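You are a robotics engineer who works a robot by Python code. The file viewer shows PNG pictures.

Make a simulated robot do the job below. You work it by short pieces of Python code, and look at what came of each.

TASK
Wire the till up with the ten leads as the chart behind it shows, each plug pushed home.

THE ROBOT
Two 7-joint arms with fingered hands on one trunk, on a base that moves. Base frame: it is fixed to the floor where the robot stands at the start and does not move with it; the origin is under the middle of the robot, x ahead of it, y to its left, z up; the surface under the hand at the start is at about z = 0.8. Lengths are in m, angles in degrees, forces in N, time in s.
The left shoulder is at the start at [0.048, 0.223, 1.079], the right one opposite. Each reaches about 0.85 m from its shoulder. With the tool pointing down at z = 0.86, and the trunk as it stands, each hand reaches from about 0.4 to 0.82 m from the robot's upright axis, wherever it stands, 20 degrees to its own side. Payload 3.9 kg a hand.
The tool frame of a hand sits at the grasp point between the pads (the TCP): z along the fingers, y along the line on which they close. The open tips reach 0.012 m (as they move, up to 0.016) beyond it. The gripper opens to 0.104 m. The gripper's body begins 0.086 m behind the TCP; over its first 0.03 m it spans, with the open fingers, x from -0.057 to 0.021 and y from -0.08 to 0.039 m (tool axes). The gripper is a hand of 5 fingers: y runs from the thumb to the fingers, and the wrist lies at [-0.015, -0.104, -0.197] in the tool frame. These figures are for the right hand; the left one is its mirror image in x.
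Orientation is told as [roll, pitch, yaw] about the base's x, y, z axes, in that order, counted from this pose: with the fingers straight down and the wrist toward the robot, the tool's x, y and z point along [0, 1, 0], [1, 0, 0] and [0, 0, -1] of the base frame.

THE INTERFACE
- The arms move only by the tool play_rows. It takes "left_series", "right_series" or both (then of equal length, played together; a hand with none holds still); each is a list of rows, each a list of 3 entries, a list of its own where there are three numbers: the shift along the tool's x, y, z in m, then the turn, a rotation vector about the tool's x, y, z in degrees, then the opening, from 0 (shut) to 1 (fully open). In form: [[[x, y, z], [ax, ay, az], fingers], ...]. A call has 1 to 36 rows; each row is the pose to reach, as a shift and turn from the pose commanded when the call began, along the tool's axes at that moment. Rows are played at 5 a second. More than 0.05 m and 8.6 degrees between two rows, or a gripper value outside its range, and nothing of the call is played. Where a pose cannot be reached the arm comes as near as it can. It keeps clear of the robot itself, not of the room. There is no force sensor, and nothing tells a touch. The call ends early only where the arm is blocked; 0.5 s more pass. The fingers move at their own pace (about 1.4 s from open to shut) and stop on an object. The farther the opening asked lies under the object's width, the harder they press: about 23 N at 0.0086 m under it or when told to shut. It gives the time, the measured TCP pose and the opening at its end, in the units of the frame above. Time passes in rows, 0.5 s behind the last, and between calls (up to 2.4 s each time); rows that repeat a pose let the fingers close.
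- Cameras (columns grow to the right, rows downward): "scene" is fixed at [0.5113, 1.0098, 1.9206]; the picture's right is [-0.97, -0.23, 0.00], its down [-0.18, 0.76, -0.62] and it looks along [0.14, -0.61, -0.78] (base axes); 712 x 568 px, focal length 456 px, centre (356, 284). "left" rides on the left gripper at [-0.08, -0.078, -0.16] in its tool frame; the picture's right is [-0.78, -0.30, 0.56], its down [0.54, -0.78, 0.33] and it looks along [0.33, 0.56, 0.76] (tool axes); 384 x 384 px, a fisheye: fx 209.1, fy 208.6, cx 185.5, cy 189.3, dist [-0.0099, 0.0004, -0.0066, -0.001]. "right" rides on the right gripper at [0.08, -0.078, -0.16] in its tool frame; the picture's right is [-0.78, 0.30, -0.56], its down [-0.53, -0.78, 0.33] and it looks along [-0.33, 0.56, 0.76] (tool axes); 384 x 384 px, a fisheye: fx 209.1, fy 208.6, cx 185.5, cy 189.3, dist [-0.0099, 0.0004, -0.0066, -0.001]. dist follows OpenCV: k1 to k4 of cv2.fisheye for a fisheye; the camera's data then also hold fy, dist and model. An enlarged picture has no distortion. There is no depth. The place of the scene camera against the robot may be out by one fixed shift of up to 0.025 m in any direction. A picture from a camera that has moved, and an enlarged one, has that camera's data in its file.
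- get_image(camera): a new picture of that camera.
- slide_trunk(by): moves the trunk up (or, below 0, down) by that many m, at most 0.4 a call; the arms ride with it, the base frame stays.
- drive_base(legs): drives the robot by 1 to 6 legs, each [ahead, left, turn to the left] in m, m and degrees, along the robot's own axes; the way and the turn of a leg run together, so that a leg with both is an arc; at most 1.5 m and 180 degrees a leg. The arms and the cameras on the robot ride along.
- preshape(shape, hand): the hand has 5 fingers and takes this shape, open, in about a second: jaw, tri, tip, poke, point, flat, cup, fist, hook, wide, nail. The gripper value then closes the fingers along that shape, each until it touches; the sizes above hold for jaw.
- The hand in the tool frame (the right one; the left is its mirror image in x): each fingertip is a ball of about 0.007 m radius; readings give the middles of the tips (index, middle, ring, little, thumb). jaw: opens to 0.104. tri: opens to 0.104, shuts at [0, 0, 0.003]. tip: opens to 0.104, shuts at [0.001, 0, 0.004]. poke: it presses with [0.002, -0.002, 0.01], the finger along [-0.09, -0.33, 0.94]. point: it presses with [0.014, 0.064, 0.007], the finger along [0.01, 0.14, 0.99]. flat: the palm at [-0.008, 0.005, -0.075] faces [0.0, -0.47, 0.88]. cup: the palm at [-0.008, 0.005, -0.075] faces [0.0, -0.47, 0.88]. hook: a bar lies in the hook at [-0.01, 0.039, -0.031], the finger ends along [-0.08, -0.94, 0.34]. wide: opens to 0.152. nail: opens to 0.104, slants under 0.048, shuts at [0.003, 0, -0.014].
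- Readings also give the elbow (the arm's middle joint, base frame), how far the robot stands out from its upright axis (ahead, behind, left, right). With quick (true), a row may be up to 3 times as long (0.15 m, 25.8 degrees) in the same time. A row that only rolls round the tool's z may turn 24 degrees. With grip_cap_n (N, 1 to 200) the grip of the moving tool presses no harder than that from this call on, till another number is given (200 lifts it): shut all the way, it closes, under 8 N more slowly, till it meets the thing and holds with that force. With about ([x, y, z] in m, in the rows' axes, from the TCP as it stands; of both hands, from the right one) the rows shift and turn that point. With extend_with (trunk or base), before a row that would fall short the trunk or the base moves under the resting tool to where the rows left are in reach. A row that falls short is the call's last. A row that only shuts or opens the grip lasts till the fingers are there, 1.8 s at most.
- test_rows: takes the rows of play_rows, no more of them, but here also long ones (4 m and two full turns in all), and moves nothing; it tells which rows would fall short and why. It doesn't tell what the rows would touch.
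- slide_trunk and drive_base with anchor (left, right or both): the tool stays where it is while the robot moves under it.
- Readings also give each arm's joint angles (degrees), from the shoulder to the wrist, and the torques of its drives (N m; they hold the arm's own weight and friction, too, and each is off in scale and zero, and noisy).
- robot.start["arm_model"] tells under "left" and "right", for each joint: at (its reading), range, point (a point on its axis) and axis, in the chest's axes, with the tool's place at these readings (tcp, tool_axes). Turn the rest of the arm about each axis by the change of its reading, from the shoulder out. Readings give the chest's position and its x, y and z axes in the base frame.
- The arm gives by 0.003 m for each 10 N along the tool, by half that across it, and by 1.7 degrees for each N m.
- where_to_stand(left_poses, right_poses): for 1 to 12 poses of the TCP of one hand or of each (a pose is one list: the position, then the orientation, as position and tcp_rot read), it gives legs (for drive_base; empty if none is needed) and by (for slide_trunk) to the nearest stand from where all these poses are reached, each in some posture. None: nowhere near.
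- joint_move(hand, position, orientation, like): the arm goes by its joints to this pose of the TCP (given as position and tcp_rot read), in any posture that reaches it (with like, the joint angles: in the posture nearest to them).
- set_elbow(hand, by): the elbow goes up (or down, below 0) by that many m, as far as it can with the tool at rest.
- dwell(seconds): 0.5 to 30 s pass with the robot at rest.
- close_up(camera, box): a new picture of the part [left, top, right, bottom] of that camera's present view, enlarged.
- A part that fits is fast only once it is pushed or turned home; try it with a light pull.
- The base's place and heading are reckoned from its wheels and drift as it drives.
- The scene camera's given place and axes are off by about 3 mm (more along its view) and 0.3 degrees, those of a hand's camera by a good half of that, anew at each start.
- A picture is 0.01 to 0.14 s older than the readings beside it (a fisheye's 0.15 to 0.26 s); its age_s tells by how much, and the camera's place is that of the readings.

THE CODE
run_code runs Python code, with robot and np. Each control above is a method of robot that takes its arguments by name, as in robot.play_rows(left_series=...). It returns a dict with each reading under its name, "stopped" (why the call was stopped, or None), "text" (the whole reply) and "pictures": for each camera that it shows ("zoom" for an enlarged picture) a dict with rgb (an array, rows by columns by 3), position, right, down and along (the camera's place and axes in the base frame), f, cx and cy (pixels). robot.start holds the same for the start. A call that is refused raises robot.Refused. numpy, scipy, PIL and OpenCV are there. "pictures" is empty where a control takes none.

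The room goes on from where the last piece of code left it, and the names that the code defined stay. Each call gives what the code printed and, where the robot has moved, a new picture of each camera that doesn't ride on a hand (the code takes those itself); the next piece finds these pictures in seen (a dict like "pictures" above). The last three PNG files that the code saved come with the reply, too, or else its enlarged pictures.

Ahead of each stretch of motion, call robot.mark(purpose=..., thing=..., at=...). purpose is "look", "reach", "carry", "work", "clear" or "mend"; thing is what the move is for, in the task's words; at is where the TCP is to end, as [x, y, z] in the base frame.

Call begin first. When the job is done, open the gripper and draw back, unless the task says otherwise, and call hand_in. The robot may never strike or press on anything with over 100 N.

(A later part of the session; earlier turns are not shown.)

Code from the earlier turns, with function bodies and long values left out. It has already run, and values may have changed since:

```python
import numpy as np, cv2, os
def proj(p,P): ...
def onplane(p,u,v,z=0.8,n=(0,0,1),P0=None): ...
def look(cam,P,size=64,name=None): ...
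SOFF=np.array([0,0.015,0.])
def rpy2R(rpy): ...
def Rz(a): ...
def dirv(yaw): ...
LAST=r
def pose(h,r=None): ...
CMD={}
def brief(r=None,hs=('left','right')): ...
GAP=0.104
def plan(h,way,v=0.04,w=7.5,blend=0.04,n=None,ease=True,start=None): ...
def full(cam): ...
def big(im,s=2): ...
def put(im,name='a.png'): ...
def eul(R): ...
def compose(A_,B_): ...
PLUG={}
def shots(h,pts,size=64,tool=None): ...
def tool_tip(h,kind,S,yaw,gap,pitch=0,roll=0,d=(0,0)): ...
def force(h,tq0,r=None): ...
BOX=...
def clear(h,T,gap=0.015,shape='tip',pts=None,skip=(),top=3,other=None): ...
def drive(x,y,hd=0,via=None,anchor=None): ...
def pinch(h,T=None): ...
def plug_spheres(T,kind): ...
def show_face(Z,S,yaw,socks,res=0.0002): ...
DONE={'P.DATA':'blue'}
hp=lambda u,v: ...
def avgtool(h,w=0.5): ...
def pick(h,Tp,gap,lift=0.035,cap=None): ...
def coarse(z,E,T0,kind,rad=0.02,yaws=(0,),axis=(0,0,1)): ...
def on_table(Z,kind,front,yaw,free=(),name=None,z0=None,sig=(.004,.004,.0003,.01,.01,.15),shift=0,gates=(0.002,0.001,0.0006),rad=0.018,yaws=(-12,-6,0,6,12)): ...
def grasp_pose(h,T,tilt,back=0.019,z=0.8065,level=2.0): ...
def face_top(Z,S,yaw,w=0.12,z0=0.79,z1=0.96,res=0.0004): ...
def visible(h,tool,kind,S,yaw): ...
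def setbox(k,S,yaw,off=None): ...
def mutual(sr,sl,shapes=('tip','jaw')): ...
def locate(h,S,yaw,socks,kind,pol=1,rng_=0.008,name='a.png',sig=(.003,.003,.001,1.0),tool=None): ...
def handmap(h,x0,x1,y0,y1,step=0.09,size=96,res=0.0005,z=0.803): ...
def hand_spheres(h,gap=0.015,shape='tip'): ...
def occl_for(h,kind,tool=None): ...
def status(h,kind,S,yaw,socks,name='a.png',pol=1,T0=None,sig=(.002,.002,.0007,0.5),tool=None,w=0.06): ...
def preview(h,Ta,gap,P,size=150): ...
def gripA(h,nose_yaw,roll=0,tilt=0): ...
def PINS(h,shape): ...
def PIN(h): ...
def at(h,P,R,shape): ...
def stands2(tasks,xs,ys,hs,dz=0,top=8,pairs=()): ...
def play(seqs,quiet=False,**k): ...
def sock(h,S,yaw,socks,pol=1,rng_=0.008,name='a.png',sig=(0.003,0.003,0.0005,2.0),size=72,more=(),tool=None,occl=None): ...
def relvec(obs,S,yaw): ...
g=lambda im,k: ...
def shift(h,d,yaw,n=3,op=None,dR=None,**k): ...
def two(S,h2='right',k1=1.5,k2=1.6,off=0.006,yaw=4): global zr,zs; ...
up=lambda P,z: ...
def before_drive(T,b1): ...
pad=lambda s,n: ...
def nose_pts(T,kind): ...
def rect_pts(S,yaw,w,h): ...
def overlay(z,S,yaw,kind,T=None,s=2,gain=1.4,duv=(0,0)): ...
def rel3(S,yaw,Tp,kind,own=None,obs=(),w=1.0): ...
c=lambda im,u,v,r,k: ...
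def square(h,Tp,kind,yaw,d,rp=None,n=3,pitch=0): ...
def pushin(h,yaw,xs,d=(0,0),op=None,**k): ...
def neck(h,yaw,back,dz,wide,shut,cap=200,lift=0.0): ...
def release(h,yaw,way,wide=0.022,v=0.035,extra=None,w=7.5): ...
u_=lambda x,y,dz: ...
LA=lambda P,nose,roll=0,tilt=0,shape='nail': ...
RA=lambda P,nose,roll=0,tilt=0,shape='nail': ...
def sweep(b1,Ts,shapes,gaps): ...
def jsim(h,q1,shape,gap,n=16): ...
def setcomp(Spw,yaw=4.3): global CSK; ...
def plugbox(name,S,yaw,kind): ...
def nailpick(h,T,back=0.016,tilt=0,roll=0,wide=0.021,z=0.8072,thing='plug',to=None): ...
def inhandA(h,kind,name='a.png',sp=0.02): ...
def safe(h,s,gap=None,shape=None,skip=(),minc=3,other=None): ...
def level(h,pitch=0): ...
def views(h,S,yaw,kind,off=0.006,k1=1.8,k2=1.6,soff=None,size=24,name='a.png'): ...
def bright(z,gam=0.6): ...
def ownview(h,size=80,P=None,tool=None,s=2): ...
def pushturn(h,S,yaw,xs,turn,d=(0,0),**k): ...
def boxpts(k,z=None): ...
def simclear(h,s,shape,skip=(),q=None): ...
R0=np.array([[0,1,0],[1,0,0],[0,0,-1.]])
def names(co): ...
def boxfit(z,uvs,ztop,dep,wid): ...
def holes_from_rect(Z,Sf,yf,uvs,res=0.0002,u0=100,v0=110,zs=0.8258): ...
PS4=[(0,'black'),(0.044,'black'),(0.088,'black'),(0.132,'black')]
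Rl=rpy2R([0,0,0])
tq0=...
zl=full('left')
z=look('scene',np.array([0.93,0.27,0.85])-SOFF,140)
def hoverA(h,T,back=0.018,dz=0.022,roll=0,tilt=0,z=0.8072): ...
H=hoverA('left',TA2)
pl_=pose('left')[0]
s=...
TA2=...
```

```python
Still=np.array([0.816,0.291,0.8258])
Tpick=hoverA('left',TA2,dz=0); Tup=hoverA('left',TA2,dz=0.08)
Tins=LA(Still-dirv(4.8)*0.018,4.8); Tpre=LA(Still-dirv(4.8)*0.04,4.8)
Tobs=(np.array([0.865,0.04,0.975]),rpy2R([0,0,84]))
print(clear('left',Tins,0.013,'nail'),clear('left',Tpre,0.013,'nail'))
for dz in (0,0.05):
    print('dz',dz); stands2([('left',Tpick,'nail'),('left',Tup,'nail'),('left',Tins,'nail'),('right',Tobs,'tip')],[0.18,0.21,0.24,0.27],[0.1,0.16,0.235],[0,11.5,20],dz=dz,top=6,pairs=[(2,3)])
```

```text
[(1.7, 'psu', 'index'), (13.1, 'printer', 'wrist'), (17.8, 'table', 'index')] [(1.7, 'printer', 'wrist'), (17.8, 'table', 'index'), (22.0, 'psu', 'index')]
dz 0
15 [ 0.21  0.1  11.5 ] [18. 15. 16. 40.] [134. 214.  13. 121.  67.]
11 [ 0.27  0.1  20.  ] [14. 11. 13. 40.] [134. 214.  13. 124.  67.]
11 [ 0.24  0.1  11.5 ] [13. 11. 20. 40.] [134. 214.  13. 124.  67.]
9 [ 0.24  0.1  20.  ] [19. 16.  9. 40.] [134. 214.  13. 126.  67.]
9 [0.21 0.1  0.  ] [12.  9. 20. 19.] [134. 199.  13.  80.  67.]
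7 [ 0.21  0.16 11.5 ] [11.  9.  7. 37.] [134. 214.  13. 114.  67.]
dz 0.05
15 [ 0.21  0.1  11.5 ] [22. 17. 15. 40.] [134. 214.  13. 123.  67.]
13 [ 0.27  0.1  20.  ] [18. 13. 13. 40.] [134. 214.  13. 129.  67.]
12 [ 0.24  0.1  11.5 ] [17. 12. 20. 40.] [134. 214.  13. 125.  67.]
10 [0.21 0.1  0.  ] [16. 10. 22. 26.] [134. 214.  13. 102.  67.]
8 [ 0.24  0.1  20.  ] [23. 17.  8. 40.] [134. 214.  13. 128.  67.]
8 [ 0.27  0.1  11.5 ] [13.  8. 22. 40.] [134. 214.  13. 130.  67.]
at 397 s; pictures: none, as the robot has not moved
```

```python
robot.mark(purpose='reach',thing='black lead',at=[float(v) for v in H[0]])
s=plan('left',[(pl_+[-0.03,0.003,0.012],Rl,0.0,0.02),(np.array([0.69,0.28,0.91]),Rl,0.1,0.04),(np.array([0.63,0.42,0.92]),rpy2R([0,0,-3]),0.021/GAP)],start=(pl_,Rl,0.0))
zb=look('scene',np.array([0.3,0.2,0.3]),300)
if safe('left',s,skip=('psu',)):
    play({'left':s})
    drive(0.23,0.11,11.5,anchor='both'); brief()
    s=plan('left',[(H[0]+[0,0,0.045],H[1],0.021/GAP,0.02),(H[0]+[0,0,0.01],H[1],0.021/GAP)])
    if safe('left',s):
        play({'left':s})
        Zs=[ownview('left',size=90,P=TA2[0]-dirv(-98)*0.012)]
        TA2b=on_table(Zs,'black',TA2[0][:2],eul(TA2[1])[2],name='a.png',z0=0.8025,rad=0.018)
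        print('shift',TA2b[0]-TA2[0])
        Sps,yps,Z=sock('left',np.array([0.816,0.292,0.8258])+(TA2b[0]-TA2[0])*[1,1,0],4.8,PS4,rng_=0.012,tool=pose('left'),name='b.png')
```

```text
left 10 rows; clear (18.2, 'printer', 'cam', 0) q [ 120.   45. -106.  133.   65.  -69.   80.] OK
left [0.6299 0.4191 0.9208] [-0.1, 0.1, -2.6] gap 0.0209 q [ 121   44 -106  134   66  -70   82] elb [0.43 0.72 1.17] err mm [-0.1 -0.9  0.8] deg 0.4
base [0.232, 0.1128, 11.1] None
left [0.6295 0.4202 0.9179] [0.0, 0.2, -2.9] gap 0.0209 q [ 121   66 -109  128   70  -62   54] elb [0.31 0.65 1.13] err mm [-0.5  0.2 -2.1] deg 0.2
right [0.8641 0.0409 0.976 ] [0.2, -0.2, 83.8] gap 0.0003 q [ 116   37 -108   63  135  -68  -54] elb [ 0.61 -0.22  1.16] err mm [-0.9  0.9  1. ] deg 0.3
left 6 rows; clear (31.2, 'table', 'index', 5) q [ 113.   88. -119.  133.   61.  -47.   35.] OK
left [0.5537 0.4842 0.8252] [-0.2, 0.1, -8.1] gap 0.0209 q [ 110   88 -116  133   61  -48   36] elb [0.19 0.66 1.08] err mm [ 0.4 -1.7  0.7] deg 0.4
black front [0.5472 0.4646 0.8091] rpy [  0.    0.3 -98.6] (252, 0.15, array([], dtype=float64)) {}
shift [-0.002  -0.0006  0.0002]
face [0.8141 0.2825 0.8273] yaw 6.5 moved mm [-3.3  1.3  1.5] n 3058 rms 0.14
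at 410 s; pictures: scene, a.png, b.png
```

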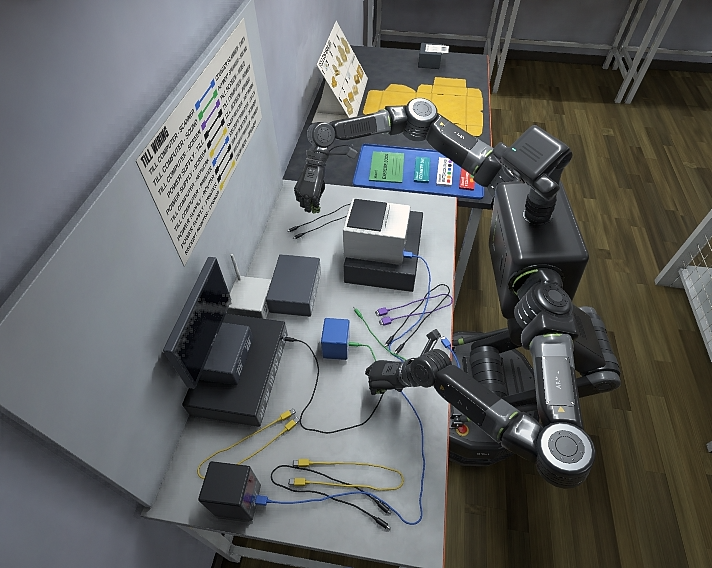

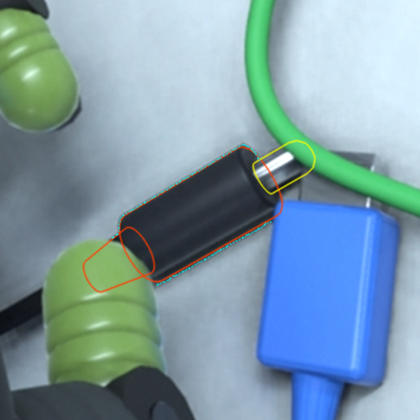

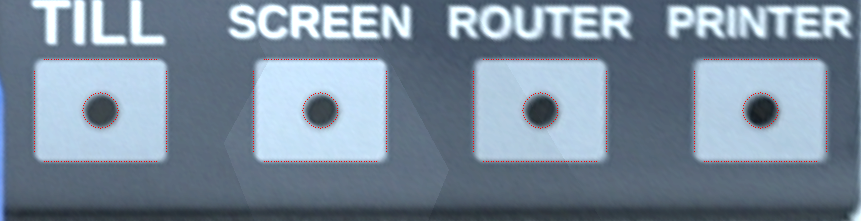

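```python
TA2=TA2b
nailpick('left',TA2,back=0.018,thing='black lead',to=Sps-dirv(yps)*0.018,z=0.8068)
T=inhandA('left','black')
```

```text
down: force [-2.3 -1.7 -2.5] tips z [0.8058 0.8068] lag [ 0.4 -0.8 -0.4]
gap 0.0074 0.0058 [-0.0061, 0.009, -0.0134] [-0.0013, -0.0126, -0.0153]
black front [0.5426 0.465  0.8292] rpy [   0.1   -0.9 -107.3] (306, 0.34, array([], dtype=float64)) {}
pinch in plug frame [-18.    1.1  -0.5]
at 417 s; pictures: scene, a.png
```

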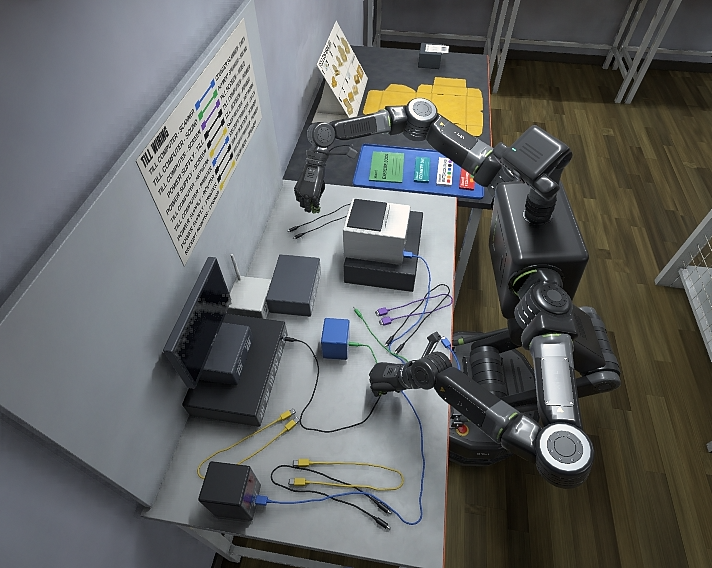

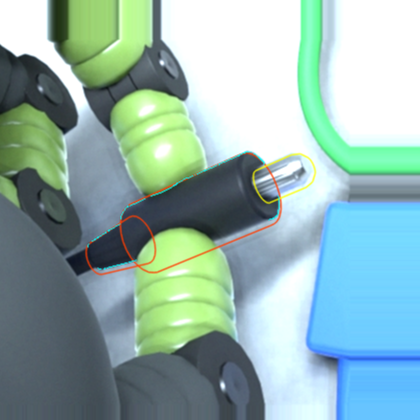

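```python
level('left',0)
Still=np.array([0.8155,0.282,0.8265]); yps=6.0
BOX['psu']=(tuple((Still+dirv(yps+90)*0.025)[:2]),yps,0.13,0.18,0.8,0.871)
for rl in (0,-6,-10):
    for gp in (0.015,-0.0095):
        Tt=tool_tip('left','black',Still,yps,gp,roll=rl); print(rl,gp,eul(Tt[1]@R0.T) ,clear('left',Tt,0.006,'nail',top=4))
Tt=tool_tip('left','black',Still,yps,0.015,roll=-6)
p,R=CMD['left']
def Rl_(y): return rpy2R([0,0,y])
way=[(p+[0.005,0.01,0.04],R,0.0,0.03),(np.array([0.70,0.51,0.885]),Rl_(0),0.0,0.05),(np.array([0.785,0.46,0.872]),Rl_(5),0.0,0.04),(np.array([0.785,0.33,0.868]),Rl_(25),0.0,0.03),(np.array([0.775,0.29,0.868]),Rl_(75),0.0,0.02),(Tt[0]+[0,0,0.02],Tt[1],0.0,0.01),(Tt[0],Tt[1],0.0)]
s=plan('left',way,w=8)
print(safe('left',s,gap=0.006)); mutual([CMD['right']+(0.0,)]*len(s),s,('tip','nail'))
```

```text
0 0.015 [  0.    0.  104.7] [(0.2, 'printer', 'wrist'), (18.4, 'table', 'index'), (26.9, 'psu', 'thumb'), (34.7, 'speaker', 'index')]
0 -0.0095 [  0.    0.  104.7] [(2.6, 'psu', 'thumb'), (18.4, 'printer', 'wrist'), (18.4, 'table', 'index'), (45.4, 'speaker', 'middle')]
-6 0.015 [  0.9   5.9 104.7] [(16.4, 'printer', 'wrist'), (17.1, 'table', 'index'), (27.4, 'psu', 'thumb'), (32.3, 'speaker', 'index')]
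-6 -0.0095 [  0.9   5.9 104.7] [(3.3, 'psu', 'thumb'), (17.1, 'table', 'index'), (31.3, 'printer', 'wrist'), (39.7, 'speaker', 'ring')]
-10 0.015 [  1.5   9.9 104.8] [(16.3, 'table', 'index'), (27.7, 'psu', 'thumb'), (28.9, 'printer', 'wrist'), (30.7, 'speaker', 'middle')]
-10 -0.0095 [  1.5   9.9 104.8] [(3.3, 'psu', 'thumb'), (16.3, 'table', 'index'), (35.4, 'speaker', 'ring'), (41.9, 'printer', 'wrist')]
left 23 rows; clear (-5.5, 'speaker', 'thumb', 9) q [  96.    1. -101.   58.   80. -107.  149.] NOT OK every row is in reach
left fingertips at the last pose, as now bent (base frame): [[0.771, 0.288, 0.823], [0.762, 0.28, 0.87], [0.746, 0.274, 0.876], [0.734, 0.27, 0.881], [0.776, 0.268, 0.827]]
False
mutual (81.7, 'other wrist', 'index')
at 420 s; pictures: scene
```

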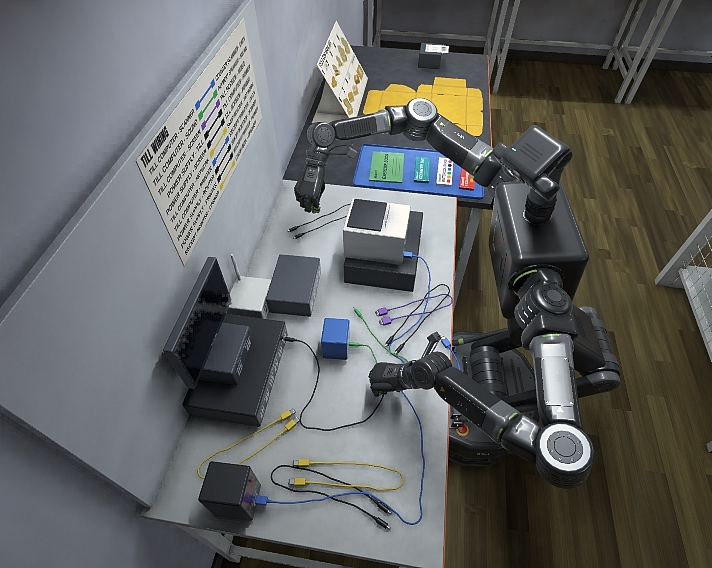

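```python
way=[(p+[0.005,0.01,0.04],R,0.0,0.03),(np.array([0.70,0.52,0.89]),Rl_(0),0.0,0.05),(np.array([0.795,0.46,0.888]),Rl_(5),0.0,0.04),(np.array([0.795,0.33,0.885]),Rl_(25),0.0,0.03),(np.array([0.778,0.29,0.872]),Rl_(75),0.0,0.02),(Tt[0]+[0,0,0.02],Tt[1],0.0,0.01),(Tt[0],Tt[1],0.0)]
s=plan('left',way,w=8)
robot.mark(purpose='carry',thing='black lead',at=[float(x) for x in Tt[0]])
if safe('left',s,gap=0.006):
    play({'left':s},grip_cap_n=200)
    T=inhandA('left','black',name='b.png')
    V=views('left',Still,yps,'black',off=0.01)
```

```text
left 23 rows; clear (14.3, 'speaker', 'thumb', 9) q [  97.    1. -102.   58.   81. -106.  149.] OK
left [0.7694 0.2779 0.8102] [1.0, 6.0, 104.9] gap 0.0049 q [  99    1 -105   59   84 -105  149] elb [0.55 0.39 1.08] err mm [ 0.2  0.  -1.3] deg 0.2
black front [0.7878 0.2787 0.8255] rpy [ 0.  -1.6  3.9] (227, 0.27, array([], dtype=float64)) {}
pinch in plug frame [-15.4   1.1   1.2]
at 428 s; pictures: scene, b.png, a.png
```

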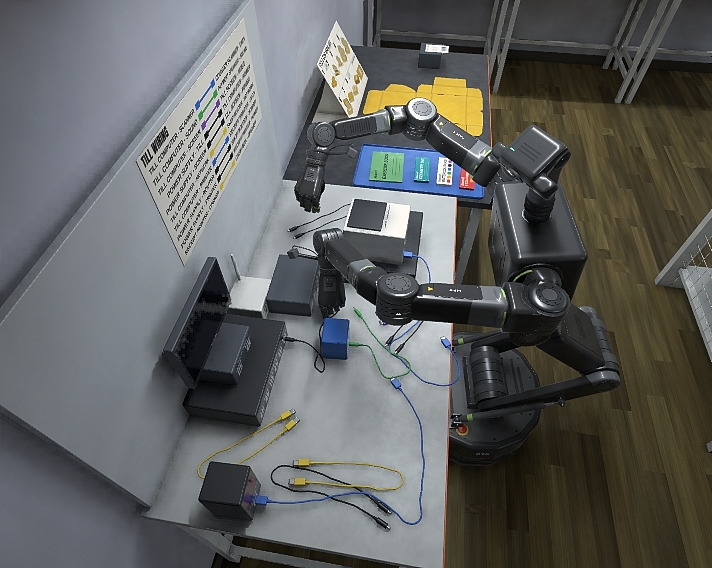

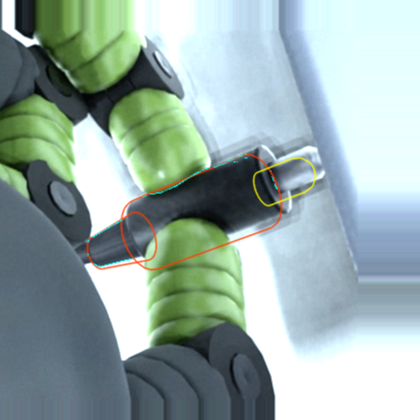

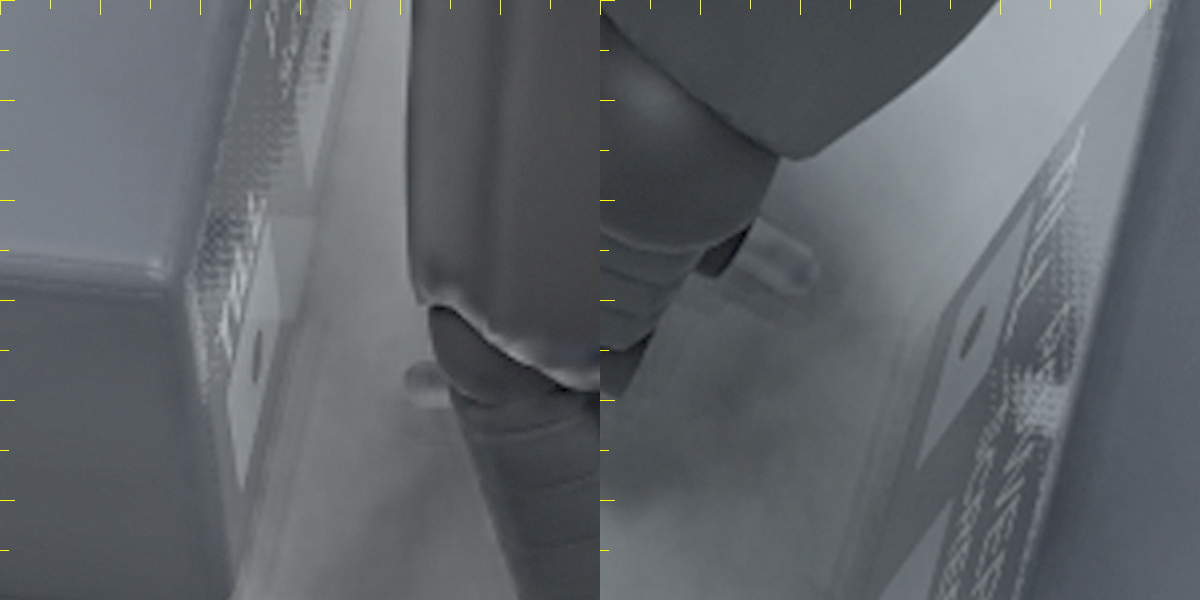

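```python
d=relvec([(V[0],(257,356),(406,381)),(V[1],(373,333),(214,274))],Still,yps)
# own camera, unprocessed zoom
zo=shots('left',[compose(CMD['left'],PLUG['left'])[0]-dirv(yps)*0.008],size=72,tool=pose('left'))[0]
def drawax(z,P,yaw,im,L=0.04,col=(255,0,0)):
    a=proj(z,P); b=proj(z,P-dirv(yaw)*L); cv2.line(im,tuple(np.round(a*8).astype(int)),tuple(np.round(b*8).astype(int)),col,1,cv2.LINE_AA,3)
im=(255*(zo['rgb']/255.)**0.6).astype(np.uint8).copy(); print(im.shape)
tip=Still+Rz(yps)@d
drawax(zo,tip,yps,im,0.05)
for k in (0,0.0095,0.0355):
    for sg in (-1,1):
        cv2.circle(im,tuple(np.round(proj(zo,tip-dirv(yps)*k+dirv(yps+90)*sg*(0.0029 if k==0 else 0.0064))).astype(int)),2,(255,255,0),-1)
put(big(im,2),'b.png')
```

```text
tip-hole (in,left,up) mm [-17.3  -0.8  -3.1] res [0.08 0.02 0.07 0.02]
(384, 384, 3)
at 431 s; pictures: b.png
```

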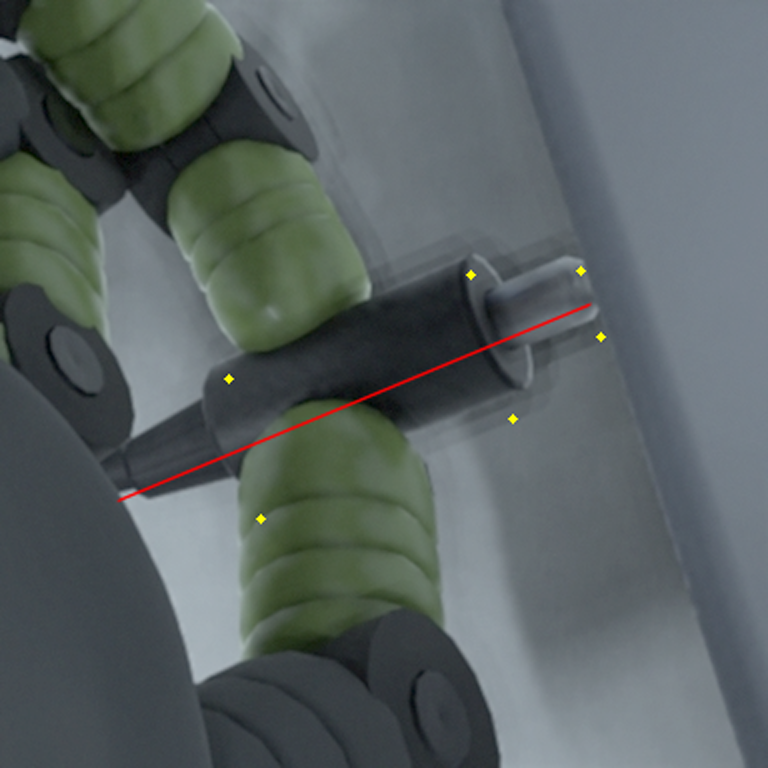

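```python
robot.mark(purpose='work',thing='black lead',at=[float(x) for x in CMD['left'][0]+dirv(yps)*0.027])
shift('left',(0.013,0.0008,0.0031),yps,n=3)
V=views('left',Still,yps,'black',off=0.003)
```

```text
left [0.7808 0.2793 0.814 ] [1.0, 6.0, 104.9] gap 0.0049 q [  99   -1 -105   54   84 -105  146] elb [0.55 0.38 1.08] err mm [-1.3 -0.7 -0.6] deg 0.2
at 433 s; pictures: scene, a.png
```

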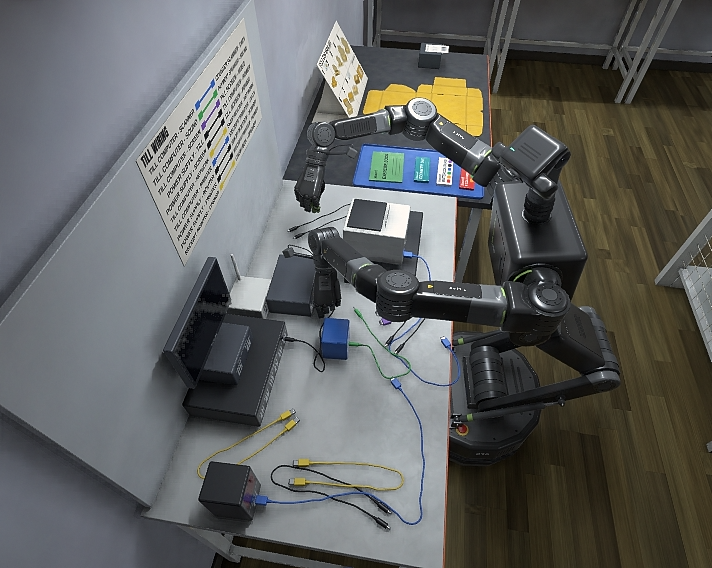

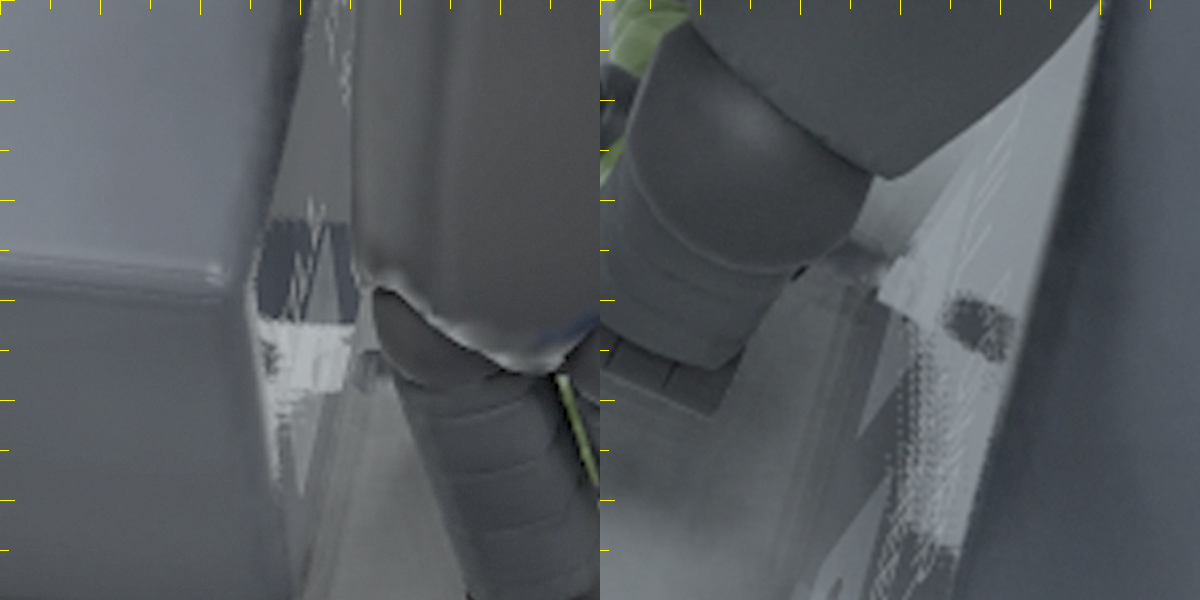

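```python
d=relvec([(V[0],(316,361),(352,369)),(V[1],(314,303),(277,279))],Still,yps)
V=views('left',Still,yps,'black',off=0.006,size=36)
```

```text
tip-hole (in,left,up) mm [-4.4  0.6 -0.1] res [0.1  0.02 0.09 0.03]
at 436 s; pictures: a.png
```

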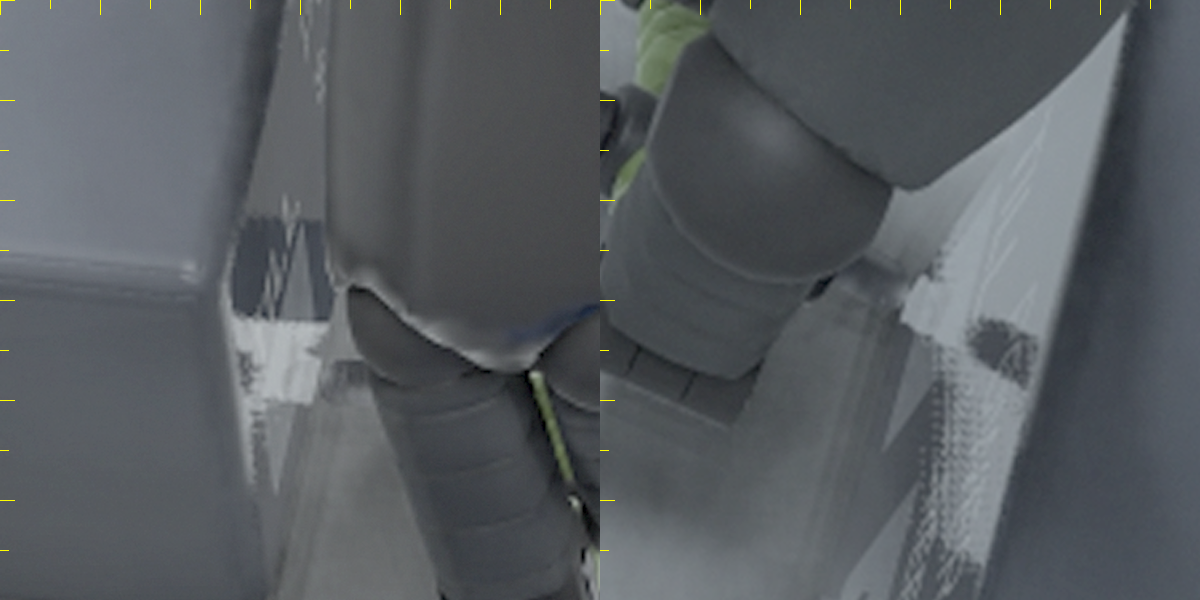

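```python
tqA=np.array(LAST['left_joint torques']); pA=pose('left')[0].copy()
pushin('left',yps,[0.003,0.006,0.009,0.011])
V=views('left',Still,yps,'black',off=0.003)
```

```text
force [ 7.8 -1.  -1.5] moved mm [10.8 -1.3  0.5] lag mm [-1.5 -1.9 -0.1] tips [-0.0039, 0.0081, -0.0144] [-0.0021, -0.011, -0.015]
at 441 s; pictures: scene, a.png
```

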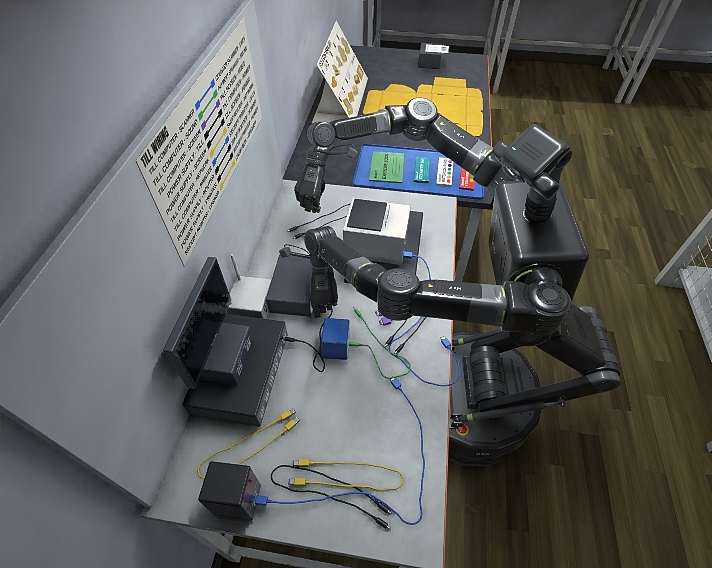

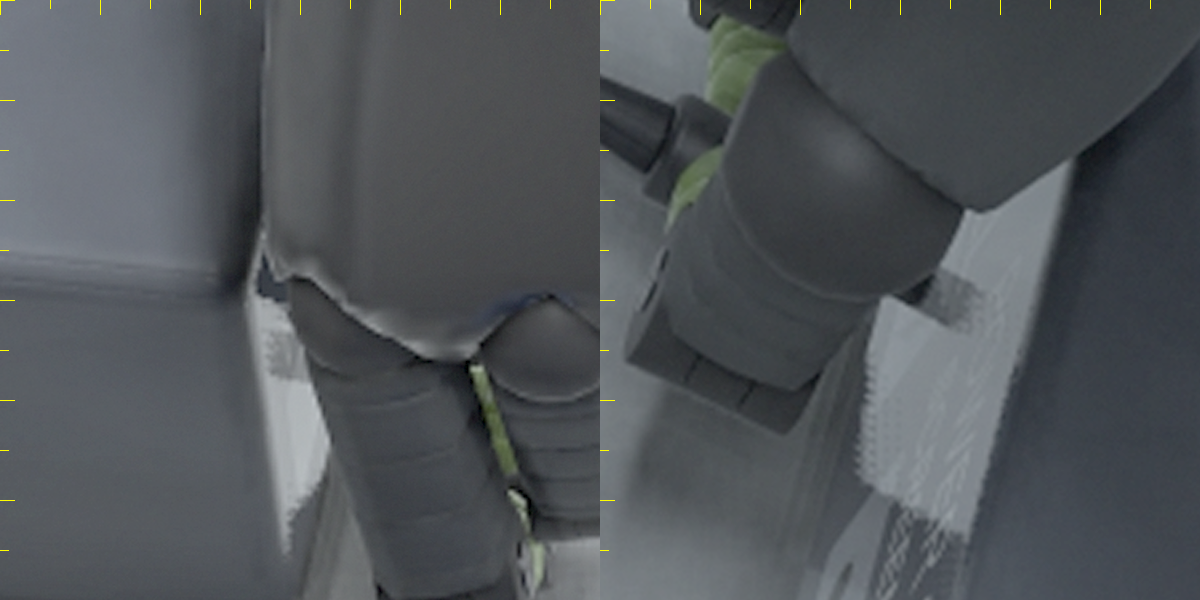

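```python
pushturn('left',Still,yps,[0.003,0.006,0.008,0.010],4)
print('total',np.round(Rz(yps).T@force('left',tqA),1),np.round(Rz(yps).T@(pose('left')[0]-pA)*1000,1))
V=views('left',Still,yps,'black',off=0.012)
```

```text
force [ 9.9 -3.9 -0.7] moved mm [ 7.9  0.8 -1.9] lag mm [-3.7  0.5 -2. ] tips [-0.0039, 0.0099, -0.0131] [0.0016, -0.009, -0.0164]
total [17.7 -4.5 -1.8] [18.7 -0.6 -1.4]
at 445 s; pictures: scene, a.png
```

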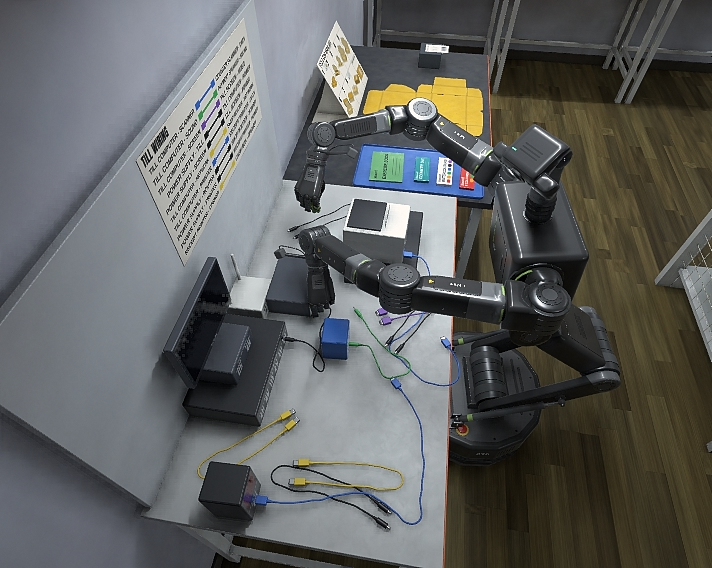

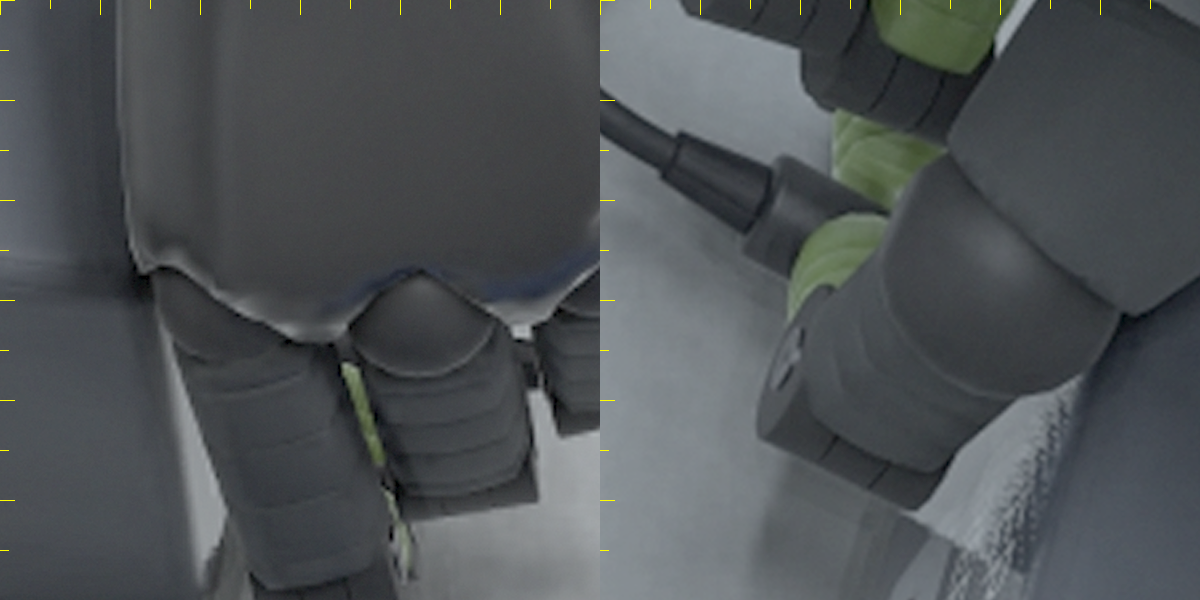

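```python
def ruler(z,S,yaw,duv=(0,0),ks=(0,0.026,0.036),r=0.0064,k=1.6,rs=None):
    im=(255*(np.clip(z['rgb']/255.*k*0.6,0,1))**0.6).astype(np.uint8).copy()
    for i,kk in enumerate(ks):
        rr=r if rs is None else rs[i]
        P=np.array([S-dirv(yaw)*kk+dirv(yaw+90)*rr*np.cos(a)+np.array([0,0,rr*np.sin(a)]) for a in np.linspace(0,6.283,32)])
        cv2.polylines(im,[np.round((proj(z,P)+np.array(duv))*8).astype(np.int32)],True,(255,255,0),1,cv2.LINE_AA,3)
    return im
V0=views('left',Still,yps,'black',off=0.010,name='a.png')
duv=np.array([373,333])-proj(V0[1],Still); print(duv)
put(ruler(V0[1],Still,yps,duv,rs=(0.0064,0.0064,0.003)),'a.png')
```

```text
[-10.2774 -13.7942]
at 448 s; pictures: a.png
```

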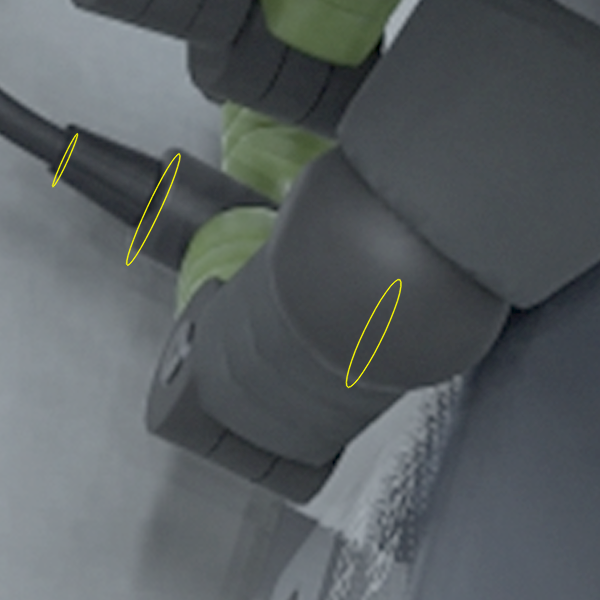

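```python
pushin('left',yps,[0.0015,0.003])
print('total',np.round(Rz(yps).T@force('left',tqA),1))
V1=views('left',Still,yps,'black',off=0.010,name='a.png'); a=ruler(V1[1],Still,yps,duv,rs=(0.0064,0.0064,0.003))
pushin('left',yps,[-0.004,-0.008,-0.011])
print('total',np.round(Rz(yps).T@force('left',tqA),1))
V2=views('left',Still,yps,'black',off=0.010,name='a.png'); b=ruler(V2[1],Still,yps,duv,rs=(0.0064,0.0064,0.003))
put(np.hstack([a,b]))
```

```text
force [-2.5  1.5 -0.3] moved mm [ 2.2 -0.6  1.5] lag mm [-4.5 -0.1 -0.5] tips [-0.0039, 0.0099, -0.0131] [0.0016, -0.009, -0.0164]
total [15.3 -2.9 -2. ]
force [-21.    1.6   4.7] moved mm [-3.3  0.  -0.6] lag mm [ 3.2 -0.1 -1.1] tips [-0.0034, 0.0085, -0.013] [-0.0013, -0.0107, -0.0159]
total [-5.9 -1.7  2.2]
at 455 s; pictures: scene, a.png
```

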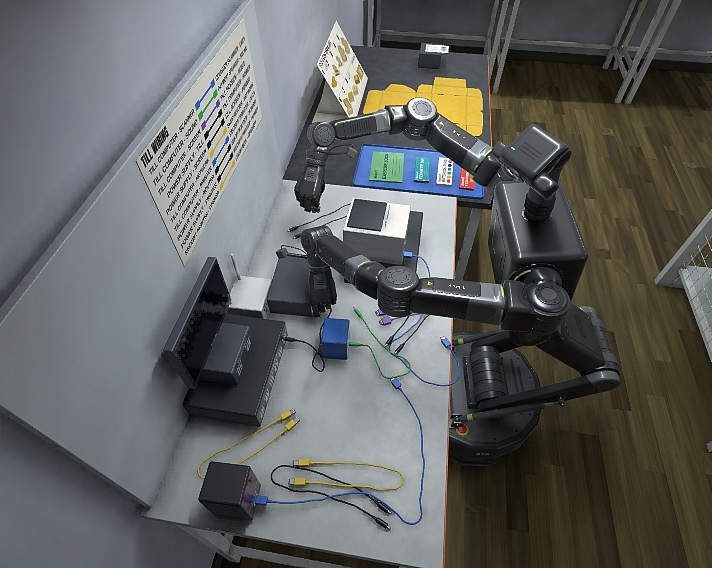

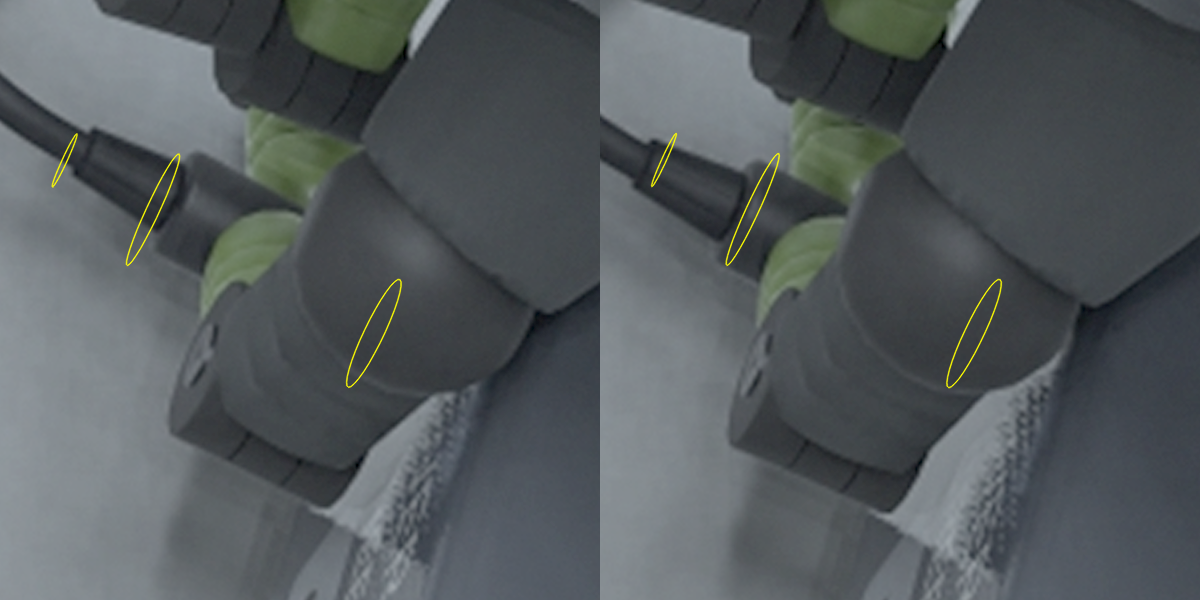

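```python
pushin('left',yps,[0.004,0.008,0.010])
print('total',np.round(Rz(yps).T@force('left',tqA),1))
robot.mark(purpose='clear',thing='black lead',at=[0.72,0.29,0.90])
s=release('left',yps,[(np.array([0.745,0.285,0.90]),rpy2R([0,0,85]),0.022/GAP,0.02),(np.array([0.69,0.29,0.90]),rpy2R([0,0,45]),0.021/GAP)])
if safe('left',s,skip=('psu',)):
    play({'left':s})
    V2=views('left',Still,yps,'black',off=0.010,name='a.png')
    put(g(full('left')['rgb'],1.2),'b.png')
```

```text
force [18.2 -0.5 -4.3] moved mm [ 3.   0.4 -0.3] lag mm [-3.8  0.3 -1.4] tips [-0.0038, 0.0105, -0.0127] [0.0019, -0.0102, -0.0163]
total [12.5 -2.3 -2.2]
left 14 rows; clear (18.0, 'table', 'index', 1) q [ 112.   24. -103.  111.   67.  -97.  119.] OK
left [0.6892 0.2901 0.8999] [0.2, 0.2, 45.0] gap 0.0215 q [ 116   22 -108  111   71  -93  121] elb [0.5  0.5  1.18] err mm [-0.8  0.1 -0.1] deg 0.3
at 465 s; pictures: scene, a.png, b.png
```

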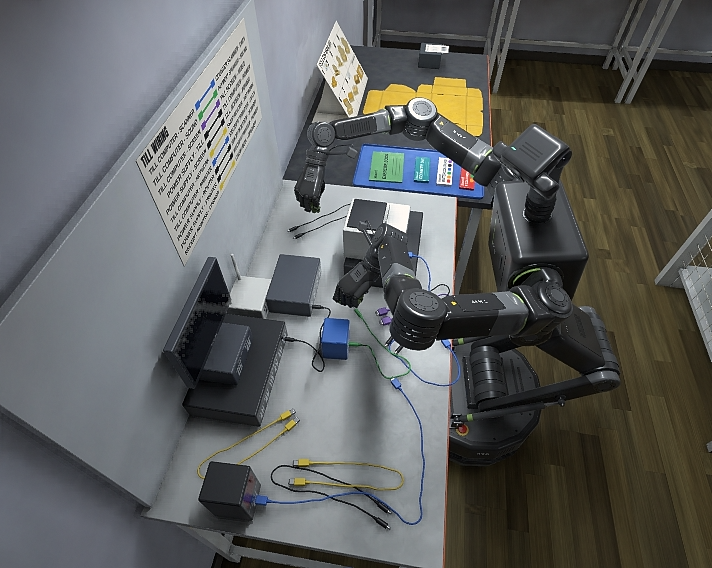

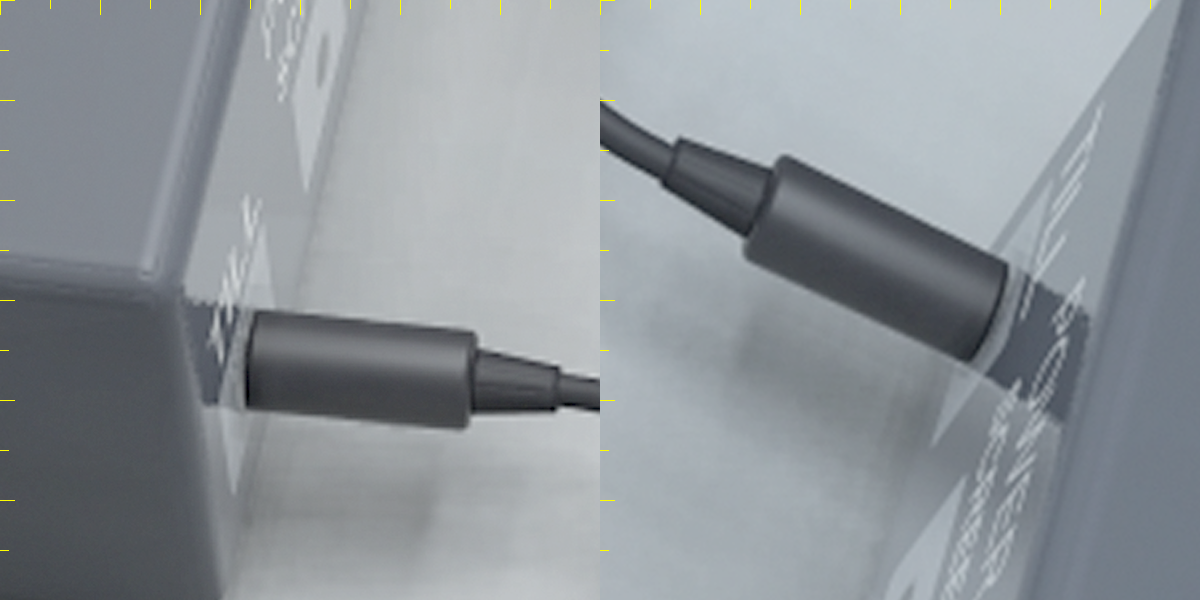

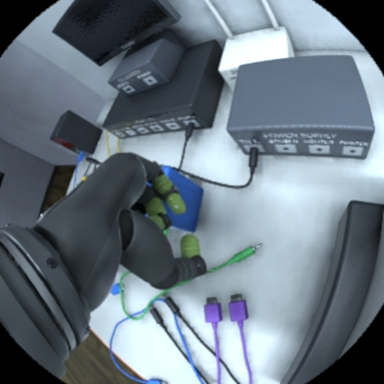

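```python
DONE['PSU.TILL']='black'; plugbox('till',Still,yps,'black')
zl=full('left'); Pg=onplane(zl,252,249,0.808); Pg2=onplane(zl,228,263,0.808); print(Pg,Pg2)
yg=np.degrees(np.arctan2(*(Pg-Pg2)[[1,0]]))
Zs=shots('left',[(Pg+Pg2)/2],size=64,tool=pose('left'))
TG=on_table(Zs,'green',Pg[:2],yg,name='a.png',z0=0.8025)
for tl,rl in ((0,0),(0,6),(6,0),(0,10)):
    Tg=hoverA('left',TG,dz=0,roll=rl,tilt=tl); print(tl,rl,clear('left',Tg,0.021,'nail',top=4))
zs_=look('scene',np.array([0.65,0.45,0.81])-SOFF,170); put(bright(zs_)['rgb'],'b.png')
```

```text
[0.6897 0.2551 0.808 ] [0.6628 0.2792 0.808 ]
green front [0.6862 0.2545 0.8079] rpy [  0.1  -0.1 -44.6] (296, 0.13, array([], dtype=float64)) {}
0 0 [(-1.5, 'printer', 'cam'), (-0.8, 'table', 'index'), (27.6, 'speaker', 'palm'), (48.9, 'paper', 'cam')]
0 6 [(-2.7, 'table', 'index'), (9.9, 'printer', 'cam'), (20.4, 'speaker', 'palm'), (48.2, 'pl_spk', 'little')]
6 0 [(-0.8, 'table', 'index'), (11.0, 'printer', 'cam'), (27.5, 'speaker', 'ring'), (47.3, 'pl_spk', 'little')]
0 10 [(-3.9, 'table', 'index'), (15.7, 'speaker', 'palm'), (17.8, 'printer', 'cam'), (46.6, 'pl_spk', 'little')]
at 469 s; pictures: a.png, b.png
```

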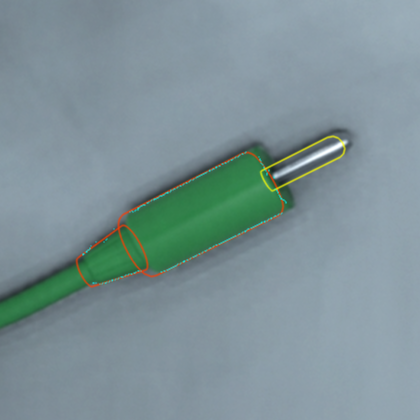

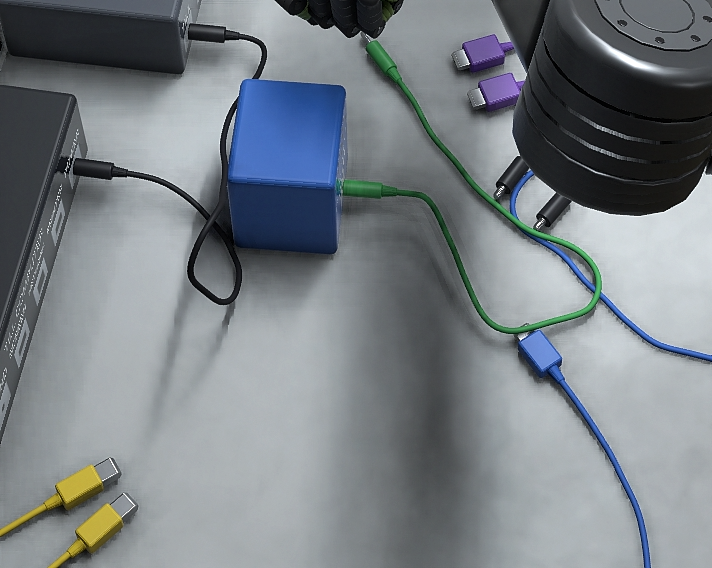

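```python
TG=(TG[0]+dirv(-44.6)*0.001,TG[1])
H=hoverA('left',TG,back=0.018,roll=3,tilt=2)
robot.mark(purpose='reach',thing='green lead',at=[float(v) for v in H[0]])
s=plan('left',[(H[0]+[0,0,0.025],H[1],0.02/GAP,0.015),(H[0],H[1],0.02/GAP)])
if safe('left',s):
    play({'left':s})
    Zs=shots('left',[TG[0]-dirv(-44)*0.010],size=80,tool=CMD['left'])
    TG2=on_table(Zs,'green',TG[0][:2],eul(TG[1])[2],name='a.png',z0=0.8025,rad=0.005)
    zr=shots('right',[np.array([0.69,0.15,1.0])],size=100,tool=pose('right'))[0]; zs_=look('scene',np.array([0.69,0.15,0.98])-SOFF,80)
    put(np.hstack([cv2.resize(g(zr['rgb'],1.2),(568,568)),g(zs_['rgb'],1.4)]),'b.png')
```

```text
left 5 rows; clear (7.6, 'printer', 'cam', 3) q [ 107.   20. -113.  113.   63.  -89.  131.] OK
left [0.6735 0.2672 0.8139] [-1.9, 3.1, 45.4] gap 0.0203 q [ 107   19 -112  112   63  -89  131] elb [0.51 0.49 1.13] err mm [ 1.  -1.2 -0.5] deg 0.1
green front [0.6892 0.2534 0.8079] rpy [  0.    0.  -44.6] (434, 0.23, array([], dtype=float64)) {}
at 473 s; pictures: scene, a.png, b.png
```

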